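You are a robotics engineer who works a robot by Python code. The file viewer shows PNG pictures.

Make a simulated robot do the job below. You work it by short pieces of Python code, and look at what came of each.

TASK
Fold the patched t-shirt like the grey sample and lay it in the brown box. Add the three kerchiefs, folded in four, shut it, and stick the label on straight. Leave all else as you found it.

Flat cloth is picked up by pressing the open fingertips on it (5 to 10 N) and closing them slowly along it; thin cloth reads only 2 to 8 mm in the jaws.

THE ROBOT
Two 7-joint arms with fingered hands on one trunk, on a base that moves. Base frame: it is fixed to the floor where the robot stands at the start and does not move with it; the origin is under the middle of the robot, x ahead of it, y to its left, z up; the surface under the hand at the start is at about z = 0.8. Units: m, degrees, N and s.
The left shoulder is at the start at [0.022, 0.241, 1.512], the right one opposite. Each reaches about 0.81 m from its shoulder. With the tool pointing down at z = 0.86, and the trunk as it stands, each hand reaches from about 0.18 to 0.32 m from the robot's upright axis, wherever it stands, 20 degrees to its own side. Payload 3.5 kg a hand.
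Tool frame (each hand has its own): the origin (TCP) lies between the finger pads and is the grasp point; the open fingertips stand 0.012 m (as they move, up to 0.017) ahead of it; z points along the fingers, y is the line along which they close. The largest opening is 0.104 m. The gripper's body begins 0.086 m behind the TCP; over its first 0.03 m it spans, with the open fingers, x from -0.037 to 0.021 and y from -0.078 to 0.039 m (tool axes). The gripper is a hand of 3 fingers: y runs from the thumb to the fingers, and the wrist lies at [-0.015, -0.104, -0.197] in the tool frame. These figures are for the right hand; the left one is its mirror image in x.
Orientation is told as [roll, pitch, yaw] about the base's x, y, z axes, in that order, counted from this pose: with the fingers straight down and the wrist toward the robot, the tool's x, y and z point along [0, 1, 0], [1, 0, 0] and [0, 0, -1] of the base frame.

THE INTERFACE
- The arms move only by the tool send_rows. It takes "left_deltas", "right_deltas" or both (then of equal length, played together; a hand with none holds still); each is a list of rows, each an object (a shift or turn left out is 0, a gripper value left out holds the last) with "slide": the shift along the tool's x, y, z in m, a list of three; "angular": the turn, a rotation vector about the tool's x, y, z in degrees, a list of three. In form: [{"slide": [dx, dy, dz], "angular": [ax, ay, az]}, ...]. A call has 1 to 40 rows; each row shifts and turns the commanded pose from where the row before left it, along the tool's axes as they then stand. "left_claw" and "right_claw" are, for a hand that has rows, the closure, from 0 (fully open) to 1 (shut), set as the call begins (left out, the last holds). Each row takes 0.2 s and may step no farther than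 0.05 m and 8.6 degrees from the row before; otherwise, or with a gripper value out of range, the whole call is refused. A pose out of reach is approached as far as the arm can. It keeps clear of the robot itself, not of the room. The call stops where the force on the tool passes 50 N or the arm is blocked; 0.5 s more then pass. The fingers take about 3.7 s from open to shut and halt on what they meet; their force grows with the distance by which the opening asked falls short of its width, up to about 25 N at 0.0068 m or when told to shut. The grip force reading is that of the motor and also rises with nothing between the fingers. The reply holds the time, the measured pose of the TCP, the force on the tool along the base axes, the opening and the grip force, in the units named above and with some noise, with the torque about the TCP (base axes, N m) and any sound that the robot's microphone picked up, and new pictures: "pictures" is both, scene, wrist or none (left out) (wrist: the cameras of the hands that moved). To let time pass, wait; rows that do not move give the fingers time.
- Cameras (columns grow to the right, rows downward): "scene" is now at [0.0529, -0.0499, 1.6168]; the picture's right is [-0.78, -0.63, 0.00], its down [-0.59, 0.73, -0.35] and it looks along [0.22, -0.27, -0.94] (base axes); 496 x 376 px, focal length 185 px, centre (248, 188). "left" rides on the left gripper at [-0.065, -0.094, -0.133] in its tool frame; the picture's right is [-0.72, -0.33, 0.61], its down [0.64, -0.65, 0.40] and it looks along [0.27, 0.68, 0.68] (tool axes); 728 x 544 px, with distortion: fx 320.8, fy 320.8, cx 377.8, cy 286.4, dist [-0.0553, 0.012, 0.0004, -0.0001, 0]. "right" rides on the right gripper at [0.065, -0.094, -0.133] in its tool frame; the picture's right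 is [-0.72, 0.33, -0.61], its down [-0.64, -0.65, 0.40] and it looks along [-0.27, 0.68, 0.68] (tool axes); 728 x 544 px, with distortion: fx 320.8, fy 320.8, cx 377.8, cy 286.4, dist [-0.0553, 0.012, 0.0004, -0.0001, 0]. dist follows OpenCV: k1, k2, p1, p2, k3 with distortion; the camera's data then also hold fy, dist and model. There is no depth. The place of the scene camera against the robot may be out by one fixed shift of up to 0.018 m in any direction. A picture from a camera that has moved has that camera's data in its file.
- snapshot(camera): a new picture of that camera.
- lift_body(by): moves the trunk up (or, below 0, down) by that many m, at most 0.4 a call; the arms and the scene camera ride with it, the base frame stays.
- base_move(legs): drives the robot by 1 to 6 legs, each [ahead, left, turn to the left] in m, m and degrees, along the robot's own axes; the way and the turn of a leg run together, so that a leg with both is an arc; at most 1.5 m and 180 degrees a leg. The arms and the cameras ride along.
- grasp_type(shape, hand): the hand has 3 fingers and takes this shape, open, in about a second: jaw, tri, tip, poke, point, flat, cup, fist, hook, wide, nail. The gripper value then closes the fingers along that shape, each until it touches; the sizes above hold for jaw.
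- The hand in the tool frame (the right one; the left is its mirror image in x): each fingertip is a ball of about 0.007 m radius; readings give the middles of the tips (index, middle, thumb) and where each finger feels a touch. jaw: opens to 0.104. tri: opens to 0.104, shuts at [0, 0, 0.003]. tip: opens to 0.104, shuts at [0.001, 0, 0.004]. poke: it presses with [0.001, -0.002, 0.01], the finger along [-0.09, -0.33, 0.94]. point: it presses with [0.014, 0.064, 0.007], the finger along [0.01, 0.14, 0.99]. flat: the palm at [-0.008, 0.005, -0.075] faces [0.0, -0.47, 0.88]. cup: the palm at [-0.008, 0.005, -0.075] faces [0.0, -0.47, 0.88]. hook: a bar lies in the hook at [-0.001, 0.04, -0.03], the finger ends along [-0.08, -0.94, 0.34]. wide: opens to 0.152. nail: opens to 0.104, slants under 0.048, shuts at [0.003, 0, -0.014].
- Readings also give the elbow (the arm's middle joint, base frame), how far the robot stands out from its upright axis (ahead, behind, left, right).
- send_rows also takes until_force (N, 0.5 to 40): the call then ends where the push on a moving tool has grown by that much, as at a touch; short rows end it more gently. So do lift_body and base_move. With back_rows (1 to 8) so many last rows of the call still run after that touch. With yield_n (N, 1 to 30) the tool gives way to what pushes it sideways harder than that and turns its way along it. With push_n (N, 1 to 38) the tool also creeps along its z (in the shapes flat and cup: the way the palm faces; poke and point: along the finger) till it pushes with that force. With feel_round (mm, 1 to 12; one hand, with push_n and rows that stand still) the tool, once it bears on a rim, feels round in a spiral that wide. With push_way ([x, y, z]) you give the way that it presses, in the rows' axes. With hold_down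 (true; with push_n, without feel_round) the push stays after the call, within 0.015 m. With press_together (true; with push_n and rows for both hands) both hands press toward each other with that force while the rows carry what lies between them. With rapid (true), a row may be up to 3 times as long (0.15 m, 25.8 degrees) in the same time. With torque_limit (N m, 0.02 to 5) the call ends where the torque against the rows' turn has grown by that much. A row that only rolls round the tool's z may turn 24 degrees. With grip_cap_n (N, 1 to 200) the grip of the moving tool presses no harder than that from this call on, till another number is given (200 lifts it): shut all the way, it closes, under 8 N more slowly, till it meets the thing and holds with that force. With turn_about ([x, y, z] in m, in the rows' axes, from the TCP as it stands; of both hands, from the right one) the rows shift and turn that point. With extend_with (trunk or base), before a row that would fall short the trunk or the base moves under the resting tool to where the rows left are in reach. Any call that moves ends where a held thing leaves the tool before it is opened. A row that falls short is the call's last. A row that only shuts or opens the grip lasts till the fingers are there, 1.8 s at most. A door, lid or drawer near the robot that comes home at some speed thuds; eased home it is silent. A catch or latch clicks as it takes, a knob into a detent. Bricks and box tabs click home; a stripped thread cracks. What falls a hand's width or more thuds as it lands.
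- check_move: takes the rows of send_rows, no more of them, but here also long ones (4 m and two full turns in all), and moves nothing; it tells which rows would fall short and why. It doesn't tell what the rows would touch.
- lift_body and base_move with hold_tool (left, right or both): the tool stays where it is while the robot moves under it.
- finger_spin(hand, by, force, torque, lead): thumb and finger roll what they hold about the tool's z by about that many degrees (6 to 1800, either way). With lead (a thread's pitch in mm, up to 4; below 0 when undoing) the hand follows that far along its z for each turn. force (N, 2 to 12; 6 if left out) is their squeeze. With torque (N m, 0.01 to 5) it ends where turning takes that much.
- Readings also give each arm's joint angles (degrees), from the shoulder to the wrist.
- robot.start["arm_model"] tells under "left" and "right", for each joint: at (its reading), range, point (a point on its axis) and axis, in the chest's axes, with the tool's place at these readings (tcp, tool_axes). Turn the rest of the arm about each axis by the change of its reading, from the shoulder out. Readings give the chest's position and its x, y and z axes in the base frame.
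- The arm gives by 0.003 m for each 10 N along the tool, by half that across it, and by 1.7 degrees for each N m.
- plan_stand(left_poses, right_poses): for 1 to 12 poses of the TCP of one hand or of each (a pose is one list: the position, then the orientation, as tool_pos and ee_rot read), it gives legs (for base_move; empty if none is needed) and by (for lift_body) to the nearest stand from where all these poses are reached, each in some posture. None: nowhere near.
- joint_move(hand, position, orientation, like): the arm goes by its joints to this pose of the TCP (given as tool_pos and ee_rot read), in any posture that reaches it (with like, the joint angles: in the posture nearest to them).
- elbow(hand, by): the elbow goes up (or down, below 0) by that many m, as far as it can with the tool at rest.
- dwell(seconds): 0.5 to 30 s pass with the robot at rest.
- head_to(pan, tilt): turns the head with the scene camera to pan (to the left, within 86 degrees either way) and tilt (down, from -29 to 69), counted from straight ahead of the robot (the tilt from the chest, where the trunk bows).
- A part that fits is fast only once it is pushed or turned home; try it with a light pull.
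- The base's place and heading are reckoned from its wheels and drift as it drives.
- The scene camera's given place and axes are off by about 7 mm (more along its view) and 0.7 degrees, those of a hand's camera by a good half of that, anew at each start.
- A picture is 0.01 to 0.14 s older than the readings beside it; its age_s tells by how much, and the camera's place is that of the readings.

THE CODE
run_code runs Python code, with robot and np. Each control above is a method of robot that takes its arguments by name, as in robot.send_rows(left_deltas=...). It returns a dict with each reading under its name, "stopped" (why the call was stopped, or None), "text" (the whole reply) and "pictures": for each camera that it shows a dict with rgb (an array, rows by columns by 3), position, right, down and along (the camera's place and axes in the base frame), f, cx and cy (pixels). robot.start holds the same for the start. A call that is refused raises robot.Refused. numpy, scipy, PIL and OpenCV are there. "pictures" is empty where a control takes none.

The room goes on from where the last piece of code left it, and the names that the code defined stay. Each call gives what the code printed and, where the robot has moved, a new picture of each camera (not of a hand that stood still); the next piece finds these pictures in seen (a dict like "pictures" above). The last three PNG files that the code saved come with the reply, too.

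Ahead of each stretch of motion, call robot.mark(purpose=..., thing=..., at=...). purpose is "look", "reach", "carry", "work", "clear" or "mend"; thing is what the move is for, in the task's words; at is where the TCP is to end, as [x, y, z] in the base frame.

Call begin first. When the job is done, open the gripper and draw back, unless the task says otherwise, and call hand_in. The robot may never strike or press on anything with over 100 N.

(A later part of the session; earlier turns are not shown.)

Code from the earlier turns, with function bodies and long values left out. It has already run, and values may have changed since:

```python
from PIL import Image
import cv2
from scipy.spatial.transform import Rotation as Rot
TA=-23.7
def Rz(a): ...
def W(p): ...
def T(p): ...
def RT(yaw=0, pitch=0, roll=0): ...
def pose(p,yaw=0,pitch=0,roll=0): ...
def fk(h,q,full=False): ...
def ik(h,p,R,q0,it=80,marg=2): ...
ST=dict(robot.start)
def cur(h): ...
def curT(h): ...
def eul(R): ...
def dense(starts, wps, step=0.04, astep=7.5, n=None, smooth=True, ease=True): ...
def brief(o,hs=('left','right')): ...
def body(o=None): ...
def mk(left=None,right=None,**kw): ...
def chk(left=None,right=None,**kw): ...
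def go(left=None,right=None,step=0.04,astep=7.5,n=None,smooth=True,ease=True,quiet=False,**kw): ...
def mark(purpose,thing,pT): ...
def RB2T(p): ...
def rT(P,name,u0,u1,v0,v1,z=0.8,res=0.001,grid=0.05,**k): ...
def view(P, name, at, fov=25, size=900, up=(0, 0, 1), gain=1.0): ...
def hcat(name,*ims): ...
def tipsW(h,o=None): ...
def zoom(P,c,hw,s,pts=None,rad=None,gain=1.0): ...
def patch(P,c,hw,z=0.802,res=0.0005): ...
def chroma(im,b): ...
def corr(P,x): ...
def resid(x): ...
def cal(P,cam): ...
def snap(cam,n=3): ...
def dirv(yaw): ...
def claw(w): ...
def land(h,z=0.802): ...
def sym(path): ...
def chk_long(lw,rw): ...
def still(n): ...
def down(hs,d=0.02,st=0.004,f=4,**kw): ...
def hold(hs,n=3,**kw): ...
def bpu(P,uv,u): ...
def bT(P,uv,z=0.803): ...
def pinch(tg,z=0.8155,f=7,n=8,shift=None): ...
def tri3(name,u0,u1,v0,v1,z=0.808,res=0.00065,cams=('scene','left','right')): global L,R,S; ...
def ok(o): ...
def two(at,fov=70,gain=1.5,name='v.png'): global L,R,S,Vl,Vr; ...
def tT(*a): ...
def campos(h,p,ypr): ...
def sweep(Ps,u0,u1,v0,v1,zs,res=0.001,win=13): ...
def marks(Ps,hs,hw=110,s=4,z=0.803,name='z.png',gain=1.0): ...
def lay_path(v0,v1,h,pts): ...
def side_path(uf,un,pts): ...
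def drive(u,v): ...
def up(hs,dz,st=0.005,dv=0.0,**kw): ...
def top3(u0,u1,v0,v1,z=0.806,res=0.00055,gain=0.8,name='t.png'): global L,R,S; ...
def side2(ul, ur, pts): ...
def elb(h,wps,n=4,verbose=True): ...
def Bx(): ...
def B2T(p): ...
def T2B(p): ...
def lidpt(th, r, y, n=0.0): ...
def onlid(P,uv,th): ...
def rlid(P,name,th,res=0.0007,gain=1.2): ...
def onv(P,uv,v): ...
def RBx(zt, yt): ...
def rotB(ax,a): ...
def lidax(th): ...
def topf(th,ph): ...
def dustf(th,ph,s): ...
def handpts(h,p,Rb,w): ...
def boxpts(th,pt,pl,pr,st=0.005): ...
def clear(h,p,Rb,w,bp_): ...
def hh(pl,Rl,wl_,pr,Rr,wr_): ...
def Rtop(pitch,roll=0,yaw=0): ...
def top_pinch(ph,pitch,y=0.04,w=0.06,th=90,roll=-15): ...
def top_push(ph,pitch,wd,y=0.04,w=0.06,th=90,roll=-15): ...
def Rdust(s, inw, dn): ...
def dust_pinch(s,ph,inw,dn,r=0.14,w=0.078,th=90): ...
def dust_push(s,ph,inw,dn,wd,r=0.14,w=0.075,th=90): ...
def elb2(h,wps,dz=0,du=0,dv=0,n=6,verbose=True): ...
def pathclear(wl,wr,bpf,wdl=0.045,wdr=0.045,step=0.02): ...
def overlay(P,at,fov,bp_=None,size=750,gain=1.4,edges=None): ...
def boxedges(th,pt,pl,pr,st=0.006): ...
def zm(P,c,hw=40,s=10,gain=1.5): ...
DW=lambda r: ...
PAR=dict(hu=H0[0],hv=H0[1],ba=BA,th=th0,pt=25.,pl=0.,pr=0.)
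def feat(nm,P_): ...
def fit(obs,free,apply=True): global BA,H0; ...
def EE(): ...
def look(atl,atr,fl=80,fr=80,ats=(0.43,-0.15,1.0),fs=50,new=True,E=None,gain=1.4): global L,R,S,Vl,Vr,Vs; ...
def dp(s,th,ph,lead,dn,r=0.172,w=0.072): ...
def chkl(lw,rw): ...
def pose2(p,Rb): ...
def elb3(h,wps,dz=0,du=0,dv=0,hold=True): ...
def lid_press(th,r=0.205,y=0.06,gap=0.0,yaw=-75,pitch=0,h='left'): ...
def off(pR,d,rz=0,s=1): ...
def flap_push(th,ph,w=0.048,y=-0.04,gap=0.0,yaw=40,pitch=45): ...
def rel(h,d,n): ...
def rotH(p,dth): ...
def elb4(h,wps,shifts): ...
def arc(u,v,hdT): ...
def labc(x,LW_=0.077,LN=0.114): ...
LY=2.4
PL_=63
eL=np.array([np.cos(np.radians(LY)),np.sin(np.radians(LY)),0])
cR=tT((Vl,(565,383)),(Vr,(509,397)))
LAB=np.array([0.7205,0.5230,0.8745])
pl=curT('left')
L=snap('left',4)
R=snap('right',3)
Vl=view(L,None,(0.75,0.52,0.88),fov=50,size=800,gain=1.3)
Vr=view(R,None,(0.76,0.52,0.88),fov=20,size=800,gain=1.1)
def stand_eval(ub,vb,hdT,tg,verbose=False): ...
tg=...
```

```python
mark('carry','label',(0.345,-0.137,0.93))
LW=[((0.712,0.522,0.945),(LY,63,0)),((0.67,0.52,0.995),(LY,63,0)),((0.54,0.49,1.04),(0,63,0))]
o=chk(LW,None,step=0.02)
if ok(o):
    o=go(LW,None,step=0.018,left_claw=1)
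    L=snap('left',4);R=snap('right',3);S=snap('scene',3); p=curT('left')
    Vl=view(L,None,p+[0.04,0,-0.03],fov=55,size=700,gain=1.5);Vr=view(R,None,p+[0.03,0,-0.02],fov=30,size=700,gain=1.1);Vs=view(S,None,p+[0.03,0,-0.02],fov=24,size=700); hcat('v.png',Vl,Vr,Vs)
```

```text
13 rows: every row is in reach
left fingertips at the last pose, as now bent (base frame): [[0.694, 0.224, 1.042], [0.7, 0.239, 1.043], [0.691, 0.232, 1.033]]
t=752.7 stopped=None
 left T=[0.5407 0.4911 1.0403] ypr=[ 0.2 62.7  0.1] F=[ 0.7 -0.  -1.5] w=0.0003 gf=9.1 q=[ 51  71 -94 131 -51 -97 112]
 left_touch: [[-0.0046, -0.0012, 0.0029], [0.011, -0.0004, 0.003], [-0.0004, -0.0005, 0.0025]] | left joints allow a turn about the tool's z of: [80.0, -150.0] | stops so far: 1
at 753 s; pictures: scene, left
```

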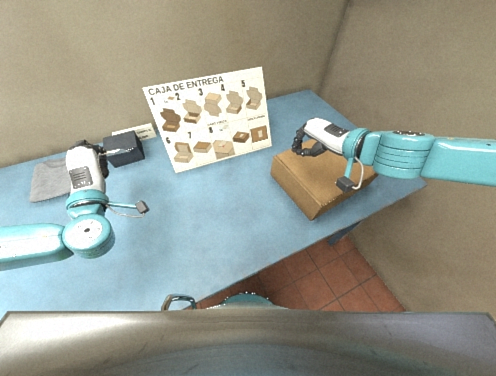

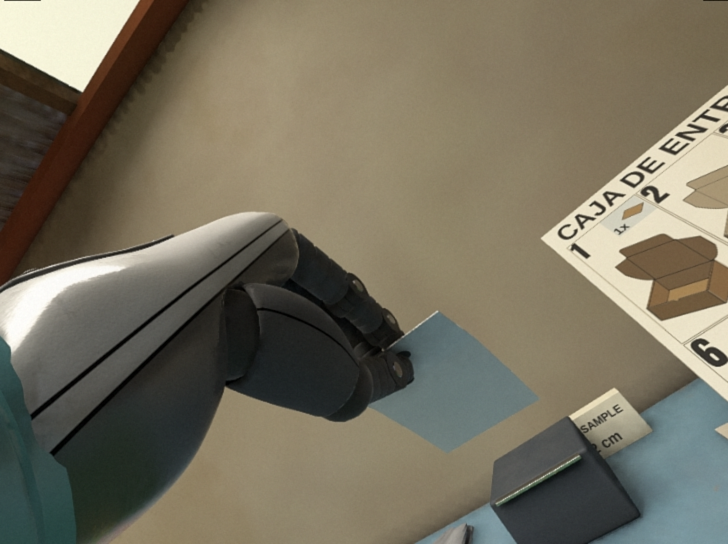

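View /workdir/runs/start0/v.png

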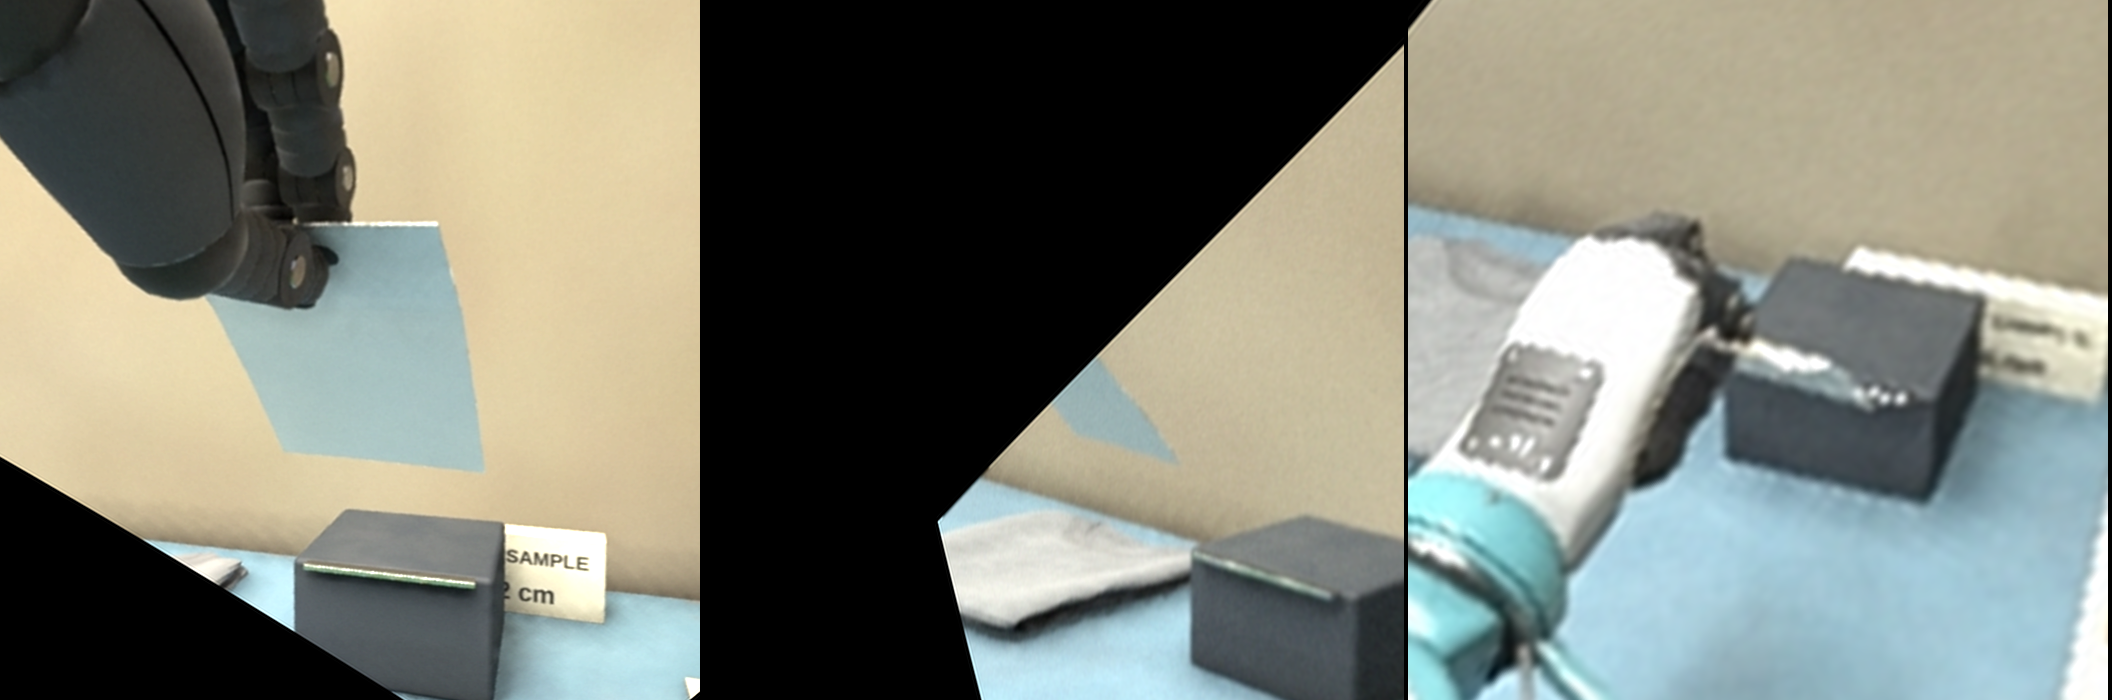

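```python
fl=tT((Vl,(283,452)),(Vr,(1073-704,435))); fr=tT((Vl,(485,472)),(Vr,(1181-704,465))); p=curT('left')
print(fl,fr,np.round(fl[0]-p,4),np.round(fr[0]-p,4),np.linalg.norm(fl[0]-fr[0]))
LW=[((0.45,0.33,1.05),(-8,63,0)),((0.401,0.091,1.05),(-17.6,63,0))]
RW=[((0.40,-0.04,1.05),(18,25,0)),((0.435,-0.085,1.07),(26,22,0))]
print(hh(LW[-1][0],RT(*LW[-1][1]),0,RW[-1][0],RT(*RW[-1][1]),0)); elb2('left',LW); elb2('right',RW)
o=chk(LW,RW,step=0.035)
if ok(o):
    o=go(LW,RW,step=0.03,left_claw=1,right_claw=1)
    if not o['stopped']: o=arc(-0.2,-0.10,2)
    L=snap('left',4);R=snap('right',4);S=snap('scene',5)
    ims=[]
    for P in (S,L,R):
        rT(P,'t.png',0.2,0.56,-0.34,0.08,z=0.902,res=0.0007); ims.append(np.array(Image.open('t.png')))
    hcat('t.png',*ims)
```

```text
(array([0.6134, 0.5284, 0.97  ]), [array([-0.1, -1.7]), array([-0.1,  1.3])]) (array([0.6115, 0.4531, 0.9689]), [array([-0.2, -2.9]), array([-0.2,  2.2])]) [ 0.0727  0.0373 -0.0703] [ 0.0708 -0.038  -0.0714] 0.07533199851324798
0.149
[0.45 0.33 1.05] elbow [0.349 0.628 1.075] wrist [0.231 0.376 1.046] q [  51   40  -97  133  -59 -111   88] err 0.0
[0.401 0.091 1.05 ] elbow [0.316 0.424 1.053] wrist [0.193 0.173 1.046] q [  54    0  -93   97  -52 -102   85] err 0.0
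[ 0.4  -0.04  1.05] elbow [-0.009 -0.195  1.291] wrist [ 0.235 -0.109  1.185] q [ 113   58 -126  110   41   -9   54] err 0.0001
[ 0.435 -0.085  1.07 ] elbow [ 0.041 -0.166  1.345] wrist [ 0.288 -0.173  1.214] q [ 125   44 -145   89   18   19   86] err 0.0001
13 rows: every row is in reach
left fingertips at the last pose, as now bent (base frame): [[0.402, -0.085, 1.052], [0.412, -0.073, 1.053], [0.401, -0.076, 1.043]]
right fingertips at the last pose, as now bent (base frame): [[0.368, -0.247, 1.068], [0.367, -0.264, 1.068], [0.359, -0.253, 1.066]]
t=756.3 stopped=None
 left T=[0.3981 0.0913 1.0501] ypr=[-17.8  63.5  -0.1] F=[ 1.3  0.2 -2.1] w=0.0000 gf=9.2 q=[ 41   0 -80  98 -65 -90  78]
 right T=[ 0.4345 -0.0845  1.0696] ypr=[26.  22.  -0.1] F=[ 0.5 -0.1  0.5] w=0.0000 gf=3.2 q=[ 126   42 -148   89   25   19   80]
 left_touch: [[-0.0063, -0.0017, 0.0041], [0.0097, 0.0, 0.0035], [-0.0012, -0.0015, 0.0031]] | left joints allow a turn about the tool's z of: [240.0, -30.0] | right joints allow a turn about the tool's z of: [210.0, -80.0] | stops so far: 1
leg [-0.0853 -0.4692] 25.599999999999998
t=759.4 stopped=None
 left T=[ 0.2969 -0.1287  1.0499] ypr=[ 8.3 63.5 -0.1] F=[ 1.6  0.4 -2.6] w=0.0000 gf=9.2 q=[ 41   0 -80  98 -65 -90  78]
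 right T=[ 0.4076 -0.2709  1.07  ] ypr=[52.1 22.  -0.1] F=[0.7 0.1 0.2] w=0.0000 gf=2.9 q=[ 127   42 -148   89   25   19   80]
 left_touch: [[-0.006, -0.0012, 0.0025], [0.012, 0.0, 0.0033], [-0.0005, -0.0008, 0.0034]] | stops so far: 1
base T [-0.194 -0.093  0.   ] hd 2.5 chest T [-0.16  -0.091  1.253] axes [[0.9289, -0.3584, -0.0931], [0.36, 0.9329, 0.0003], [0.0867, -0.0338, 0.9957]] travel [-0.347, 0.407] out [0.63, 0.24, 0.3, 0.51] elbows [0.029 0.128 1.008] [ 0.091 -0.513  1.351]
at 759 s; pictures: scene, right, left, t.png
```

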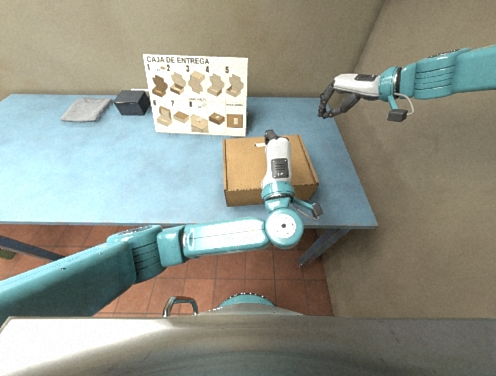

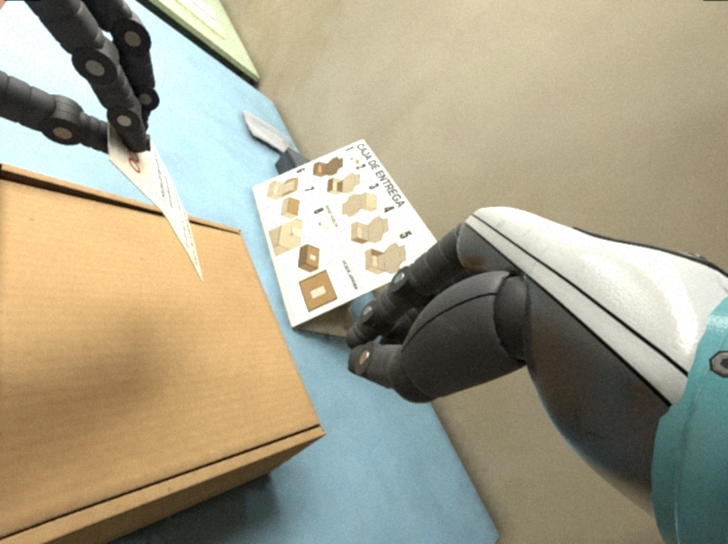

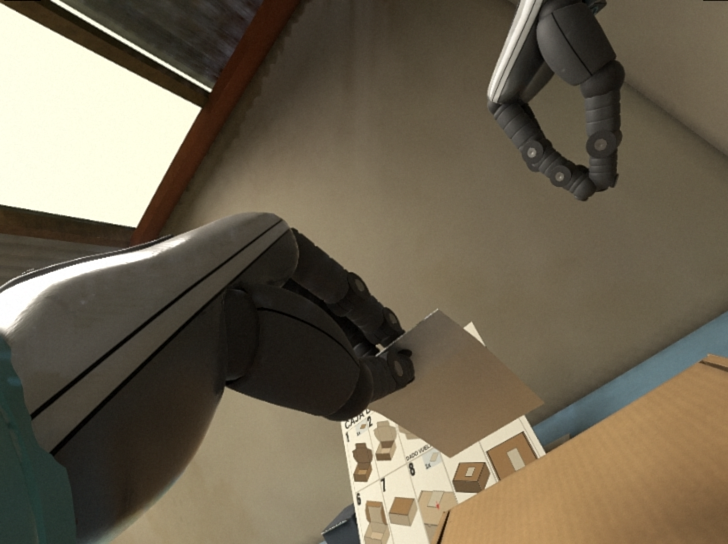

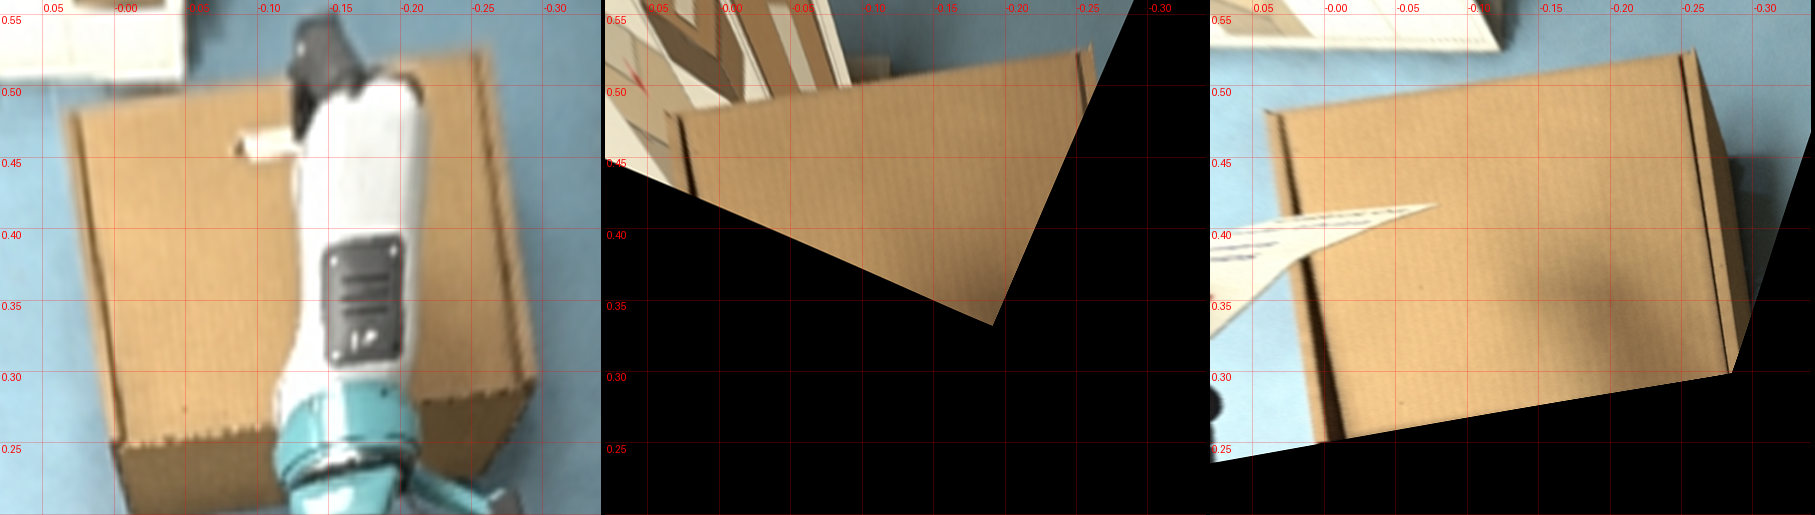

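```python
BA=8.0; H0=np.array([0.503,-0.110,0.902]); PAR.update(hu=H0[0],hv=H0[1],ba=BA,th=0,pt=90)
R=snap('right',8);L=snap('left',8)
a=view(R,None,(0.665,-0.035,0.86),fov=22,size=800,gain=1.0); b=view(L,None,(0.665,-0.035,0.86),fov=22,size=800,gain=1.4); hcat('a.png',a,b)
p=curT('left'); Vl=view(L,None,p+[0.04,0,-0.03],fov=50,size=800,gain=1.5);Vr=view(R,None,p+[0.04,0,-0.03],fov=45,size=800,gain=1.0); hcat('v.png',Vl,Vr)
```

```text
at 759 s; pictures: a.png, v.png
```

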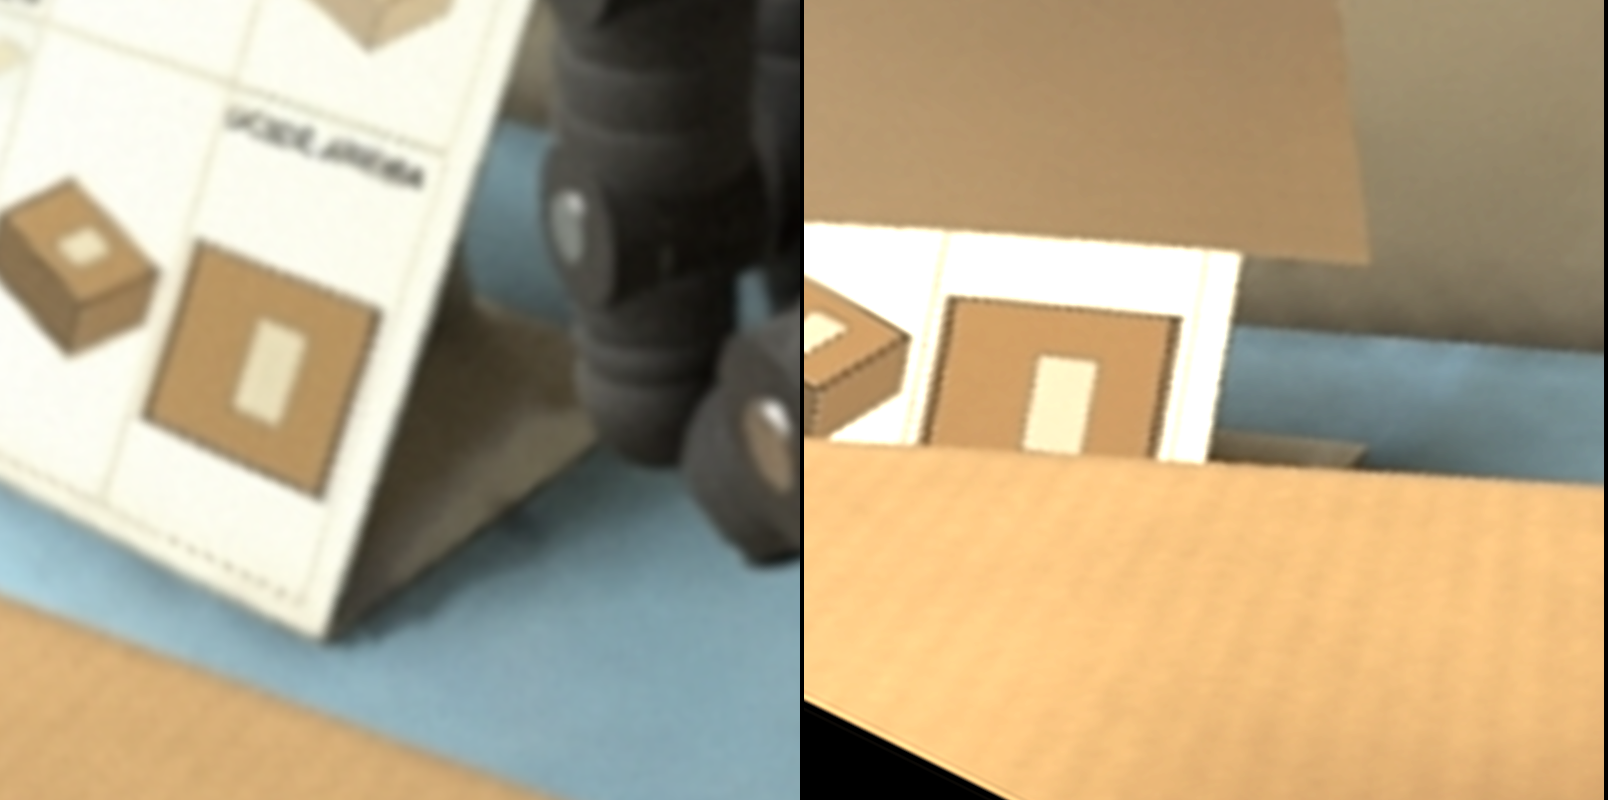

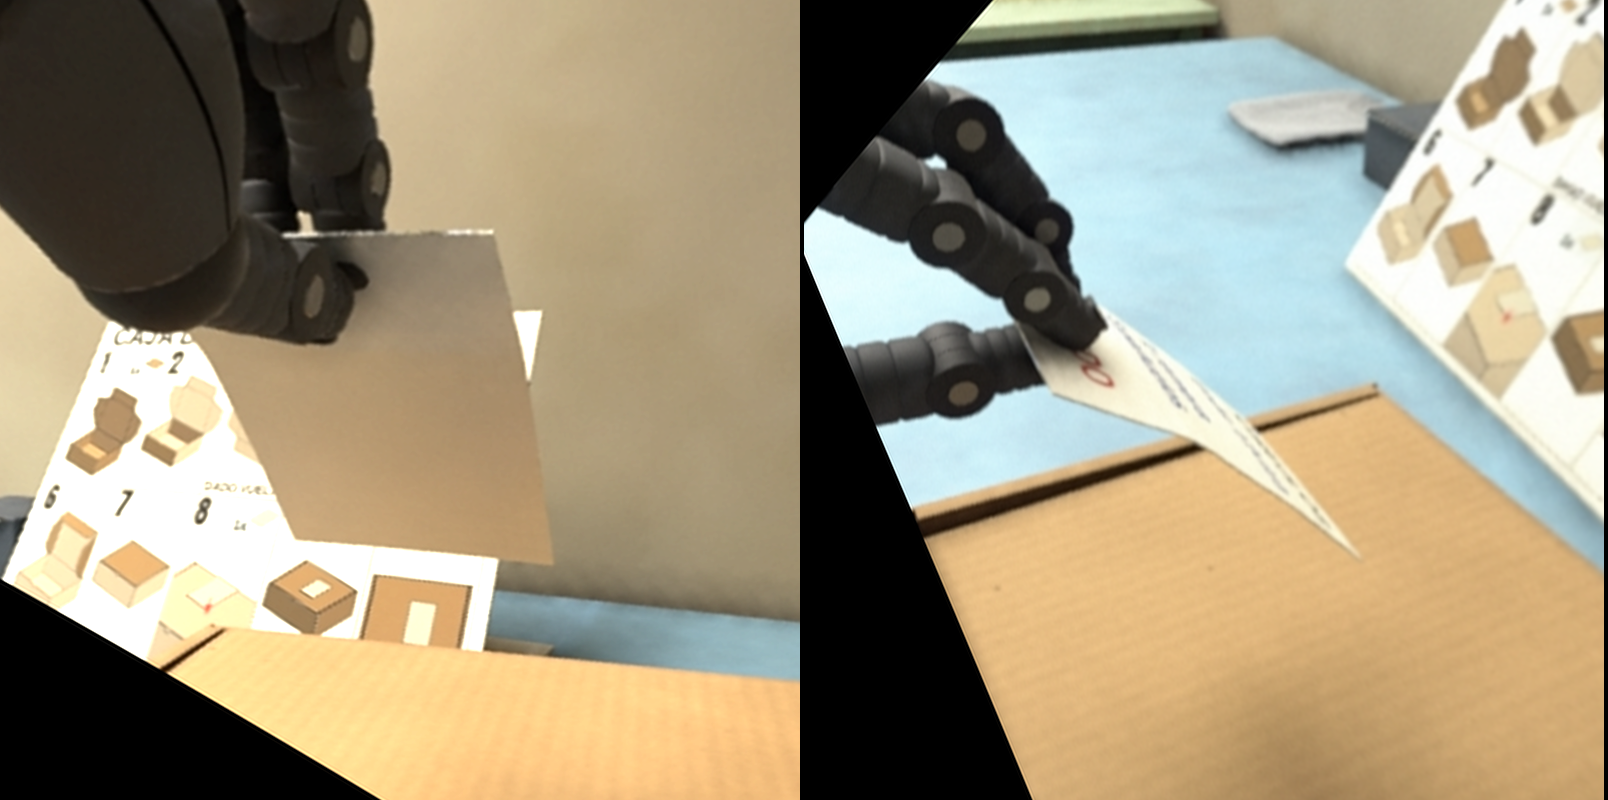

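```python
Hm=cv2.getPerspectiveTransform(np.float32([(200,240),(382,313),(322,500),(144,415)]),np.float32([(0,0.15),(0,-0.15),(-0.2365,-0.15),(-0.2365,0.15)]))
q=cv2.perspectiveTransform(np.float32([[(261,319),(307,337),(277,428),(232,408)]]),Hm)[0]; print('card label in box frame',np.round(q,3),np.round(q.mean(0),3))
nr=tT((Vl,(494,231)),(Vr,(251,394))); fr=tT((Vl,(554,565)),(Vr,(558,558))); p=curT('left')
print(nr,fr); pB=T2B(p)
print('TCP',np.round(pB,4),'nearR',np.round(T2B(nr[0])-pB,4),'farR',np.round(T2B(fr[0])-pB,4))
# far-left: on the ray, 0.076 from far-right
d=T(Vl['along']+(296-400)/Vl['f']*Vl['right']+(539-400)/Vl['f']*Vl['down']); o_=T(Vl['position'])
for t in np.arange(0.20,0.28,0.005):
    X=o_+d/np.linalg.norm(d)*t; print(round(t,3),np.round(T2B(X)-pB,4),round(np.linalg.norm(X-fr[0]),4))
```

```text
card label in box frame [[-0.063  0.019]
 [-0.062 -0.056]
 [-0.18  -0.055]
 [-0.181  0.02 ]] [-0.121 -0.018]
(array([ 0.2925, -0.1669,  1.0521]), [array([-0.8, -1.1]), array([0.5, 1. ])]) (array([ 0.3753, -0.1558,  0.9751]), [array([-3. , -3.4]), array([1. , 4.2])])
TCP [-0.2067  0.0101  0.1479] nearR [-0.0096 -0.0372  0.0022] farR [ 0.0739 -0.0377 -0.0748]
0.2 [ 0.0219  0.0139 -0.0612] 0.0745
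0.205 [ 0.0264  0.0159 -0.0623] 0.0727
0.21 [ 0.0309  0.0179 -0.0633] 0.0712
0.215 [ 0.0353  0.0198 -0.0643] 0.0701
0.22 [ 0.0398  0.0218 -0.0654] 0.0692
0.225 [ 0.0443  0.0238 -0.0664] 0.0688
0.23 [ 0.0488  0.0257 -0.0675] 0.0687
0.235 [ 0.0532  0.0277 -0.0685] 0.0689
0.24 [ 0.0577  0.0297 -0.0695] 0.0695
0.245 [ 0.0622  0.0317 -0.0706] 0.0705
0.25 [ 0.0667  0.0336 -0.0716] 0.0718
0.255 [ 0.0711  0.0356 -0.0726] 0.0734
0.26 [ 0.0756  0.0376 -0.0737] 0.0753
0.265 [ 0.0801  0.0396 -0.0747] 0.0775
0.27 [ 0.0846  0.0415 -0.0757] 0.08
0.275 [ 0.0891  0.0435 -0.0768] 0.0827
0.28 [ 0.0935  0.0455 -0.0778] 0.0855
at 759 s; pictures: none, as the robot has not moved
```

```python
YL=-0.014; UF=-0.063; ZL=-0.0008
Rl=RT(8.3,63.5,0); Rr=RT(62,6,0)
LW=[(B2T([-0.165,-0.005,0.115]),Rl),(B2T([UF-0.074,YL-0.0005,ZL+0.075+0.008]),Rl)]
RW=[(B2T([-0.07,-0.13,0.14]),RT(57,14,0)),(B2T([-0.055,-0.085,0.085]),Rr)]
mark('carry','label',B2T([-0.1586,YL,0.031]))
print(hh(*LW[-1],0,*RW[-1],0)); elb2('right',RW+[(B2T([-0.078,YL,0.011]),Rr),(B2T([-0.17,YL,0.01]),Rr)])
o=chk(LW,RW,step=0.02)
if ok(o):
    o=go(LW,RW,step=0.016,left_claw=1,right_claw=1); body()
    L=snap('left',4);R=snap('right',4);S=snap('scene',3)
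    E=[[B2T([u,YL+s*0.038,ZL]) for u in np.arange(UF-0.114,UF+0.001,0.004)] for s in (-1,1)]+[[B2T([u,YL+y,ZL]) for y in np.arange(-0.038,0.039,0.004)] for u in (UF,UF-0.114)]+[[B2T([0,y,0]) for y in np.arange(-0.15,0.151,0.005)]]+[[B2T([u,s*0.15,0]) for u in np.arange(-0.2365,0,0.005)] for s in (-1,1)]
    c=B2T([-0.1,YL,0.02]); Vl=overlay(L,c,60,edges=E,size=800,gain=1.4);Vr=overlay(R,c,70,edges=E,size=800,gain=1.0); hcat('v.png',Vl['ov'],Vr['ov'])
```

```text
0.077
[ 0.452 -0.248  1.042] elbow [ 0.139 -0.449  1.327] wrist [ 0.383 -0.382  1.208] q [ 116   29 -145   66   11   32   97] err 0.0
[ 0.46  -0.202  0.987] elbow [ 0.167 -0.383  1.285] wrist [ 0.415 -0.319  1.172] q [ 106   16 -145   50    5   38  104] err 0.0
[ 0.428 -0.135  0.913] elbow [ 0.172 -0.355  1.252] wrist [ 0.382 -0.252  1.098] q [ 100   11 -143   56    6   24  103] err 0.0003
[ 0.337 -0.148  0.912] elbow [ 0.158 -0.415  1.292] wrist [ 0.291 -0.265  1.097] q [ 108   22 -143   89    5    4   99] err 0.0
7 rows: every row is in reach
left fingertips at the last pose, as now bent (base frame): [[0.284, -0.288, 0.986], [0.289, -0.269, 0.987], [0.279, -0.28, 0.977]]
right fingertips at the last pose, as now bent (base frame): [[0.339, -0.363, 0.984], [0.349, -0.377, 0.985], [0.337, -0.374, 0.985]]
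t=761.6 stopped=None
 left T=[ 0.3697 -0.1434  0.9841] ypr=[ 8.3 63.5 -0.1] F=[ 1.   0.4 -1.6] w=0.0000 gf=8.6 q=[ 48  -6 -85  70 -59 -84  99]
 right T=[ 0.4598 -0.2017  0.9874] ypr=[62.1  6.  -0.2] F=[ 0.4 -0.2  0.3] w=0.0000 gf=2.9 q=[ 104   18 -136   50   -8   38  110]
 left_touch: [[-0.0057, -0.0014, 0.003], [0.0122, 0.0001, 0.005], [-0.001, -0.001, 0.0032]] | left joints allow a turn about the tool's z of: [200.0, -20.0] | right joints allow a turn about the tool's z of: [20.0, -10.0] | stops so far: 1
base T [-0.194 -0.094  0.   ] hd 2.5 chest T [-0.161 -0.091  1.253] axes [[0.929, -0.3583, -0.0928], [0.3599, 0.933, 0.0001], [0.0865, -0.0335, 0.9957]] travel [-0.347, 0.407] out [0.69, 0.24, 0.3, 0.39] elbows [0.054 0.098 1.035] [ 0.166 -0.395  1.276]
at 762 s; pictures: scene, right, left, v.png
```

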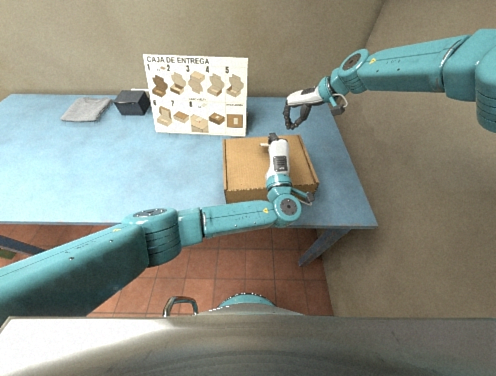

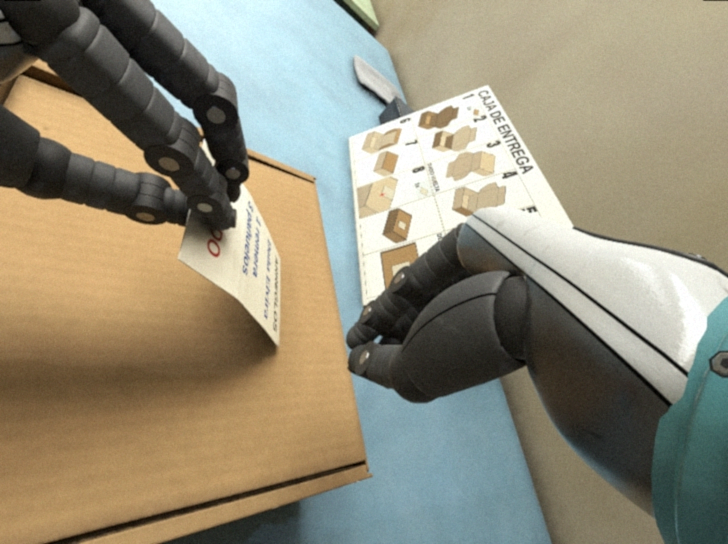

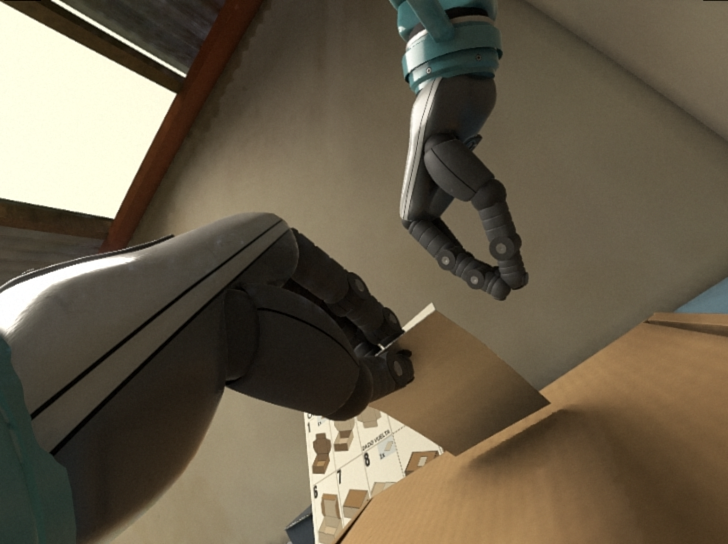

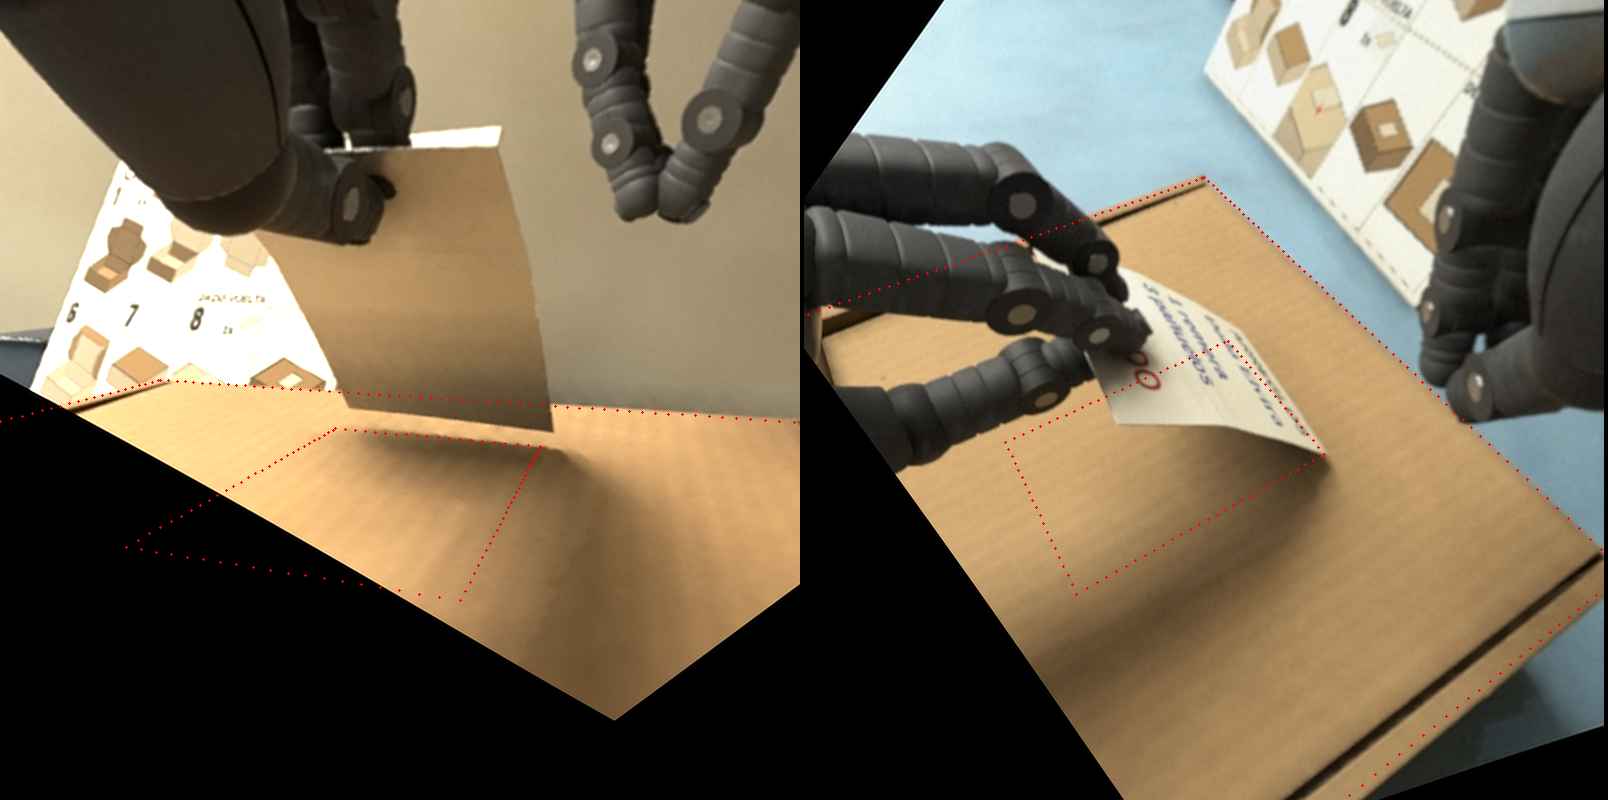

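```python
for nm,a,b in (('farR',(553,432),(522,456)),('nearR',(499,147),(314,424)),('farL',(349,408),(436,330))):
    t_=tT((Vl,a),(Vr,b)); print(nm,np.round(T2B(t_[0]),4),t_[1])
print(np.round(T2B(curT('left')),4))
print('box BL/BR by R',[np.round(T2B(bT(Vr,np.array([uv],float),0.902)[0]),4) for uv in [(400,177),(797,552),(480,799),(20,322)]])
```

```text
farR [-0.0665 -0.0558  0.0056] [array([-1.2, -0.5]), array([0.5, 0.9])]
nearR [-0.148  -0.0508  0.0843] [array([-2.6, -1.6]), array([1.5, 1.8])]
farL [-0.0582  0.0209  0.0067] [array([-1.2, -0.7]), array([0.7, 0.8])]
[-0.1366 -0.0145  0.0821]
box BL/BR by R [array([-0.   ,  0.151,  0.   ]), array([-0.001 , -0.1405,  0.    ]), array([-0.1488, -0.1405,  0.    ]), array([-0.2309,  0.1402,  0.    ])]
at 762 s; pictures: none, as the robot has not moved
```

```python
L=snap('left',8);R=snap('right',8)
c=B2T([-0.1,YL,0.04]); Vl=view(L,None,c,fov=36,size=950,gain=1.5); Vr=view(R,None,c,fov=34,size=950,gain=1.15); hcat('v3.png',Vl,Vr); hcat('v.png',Vl,Vr)
```

```text
at 762 s; pictures: v3.png, v.png
```

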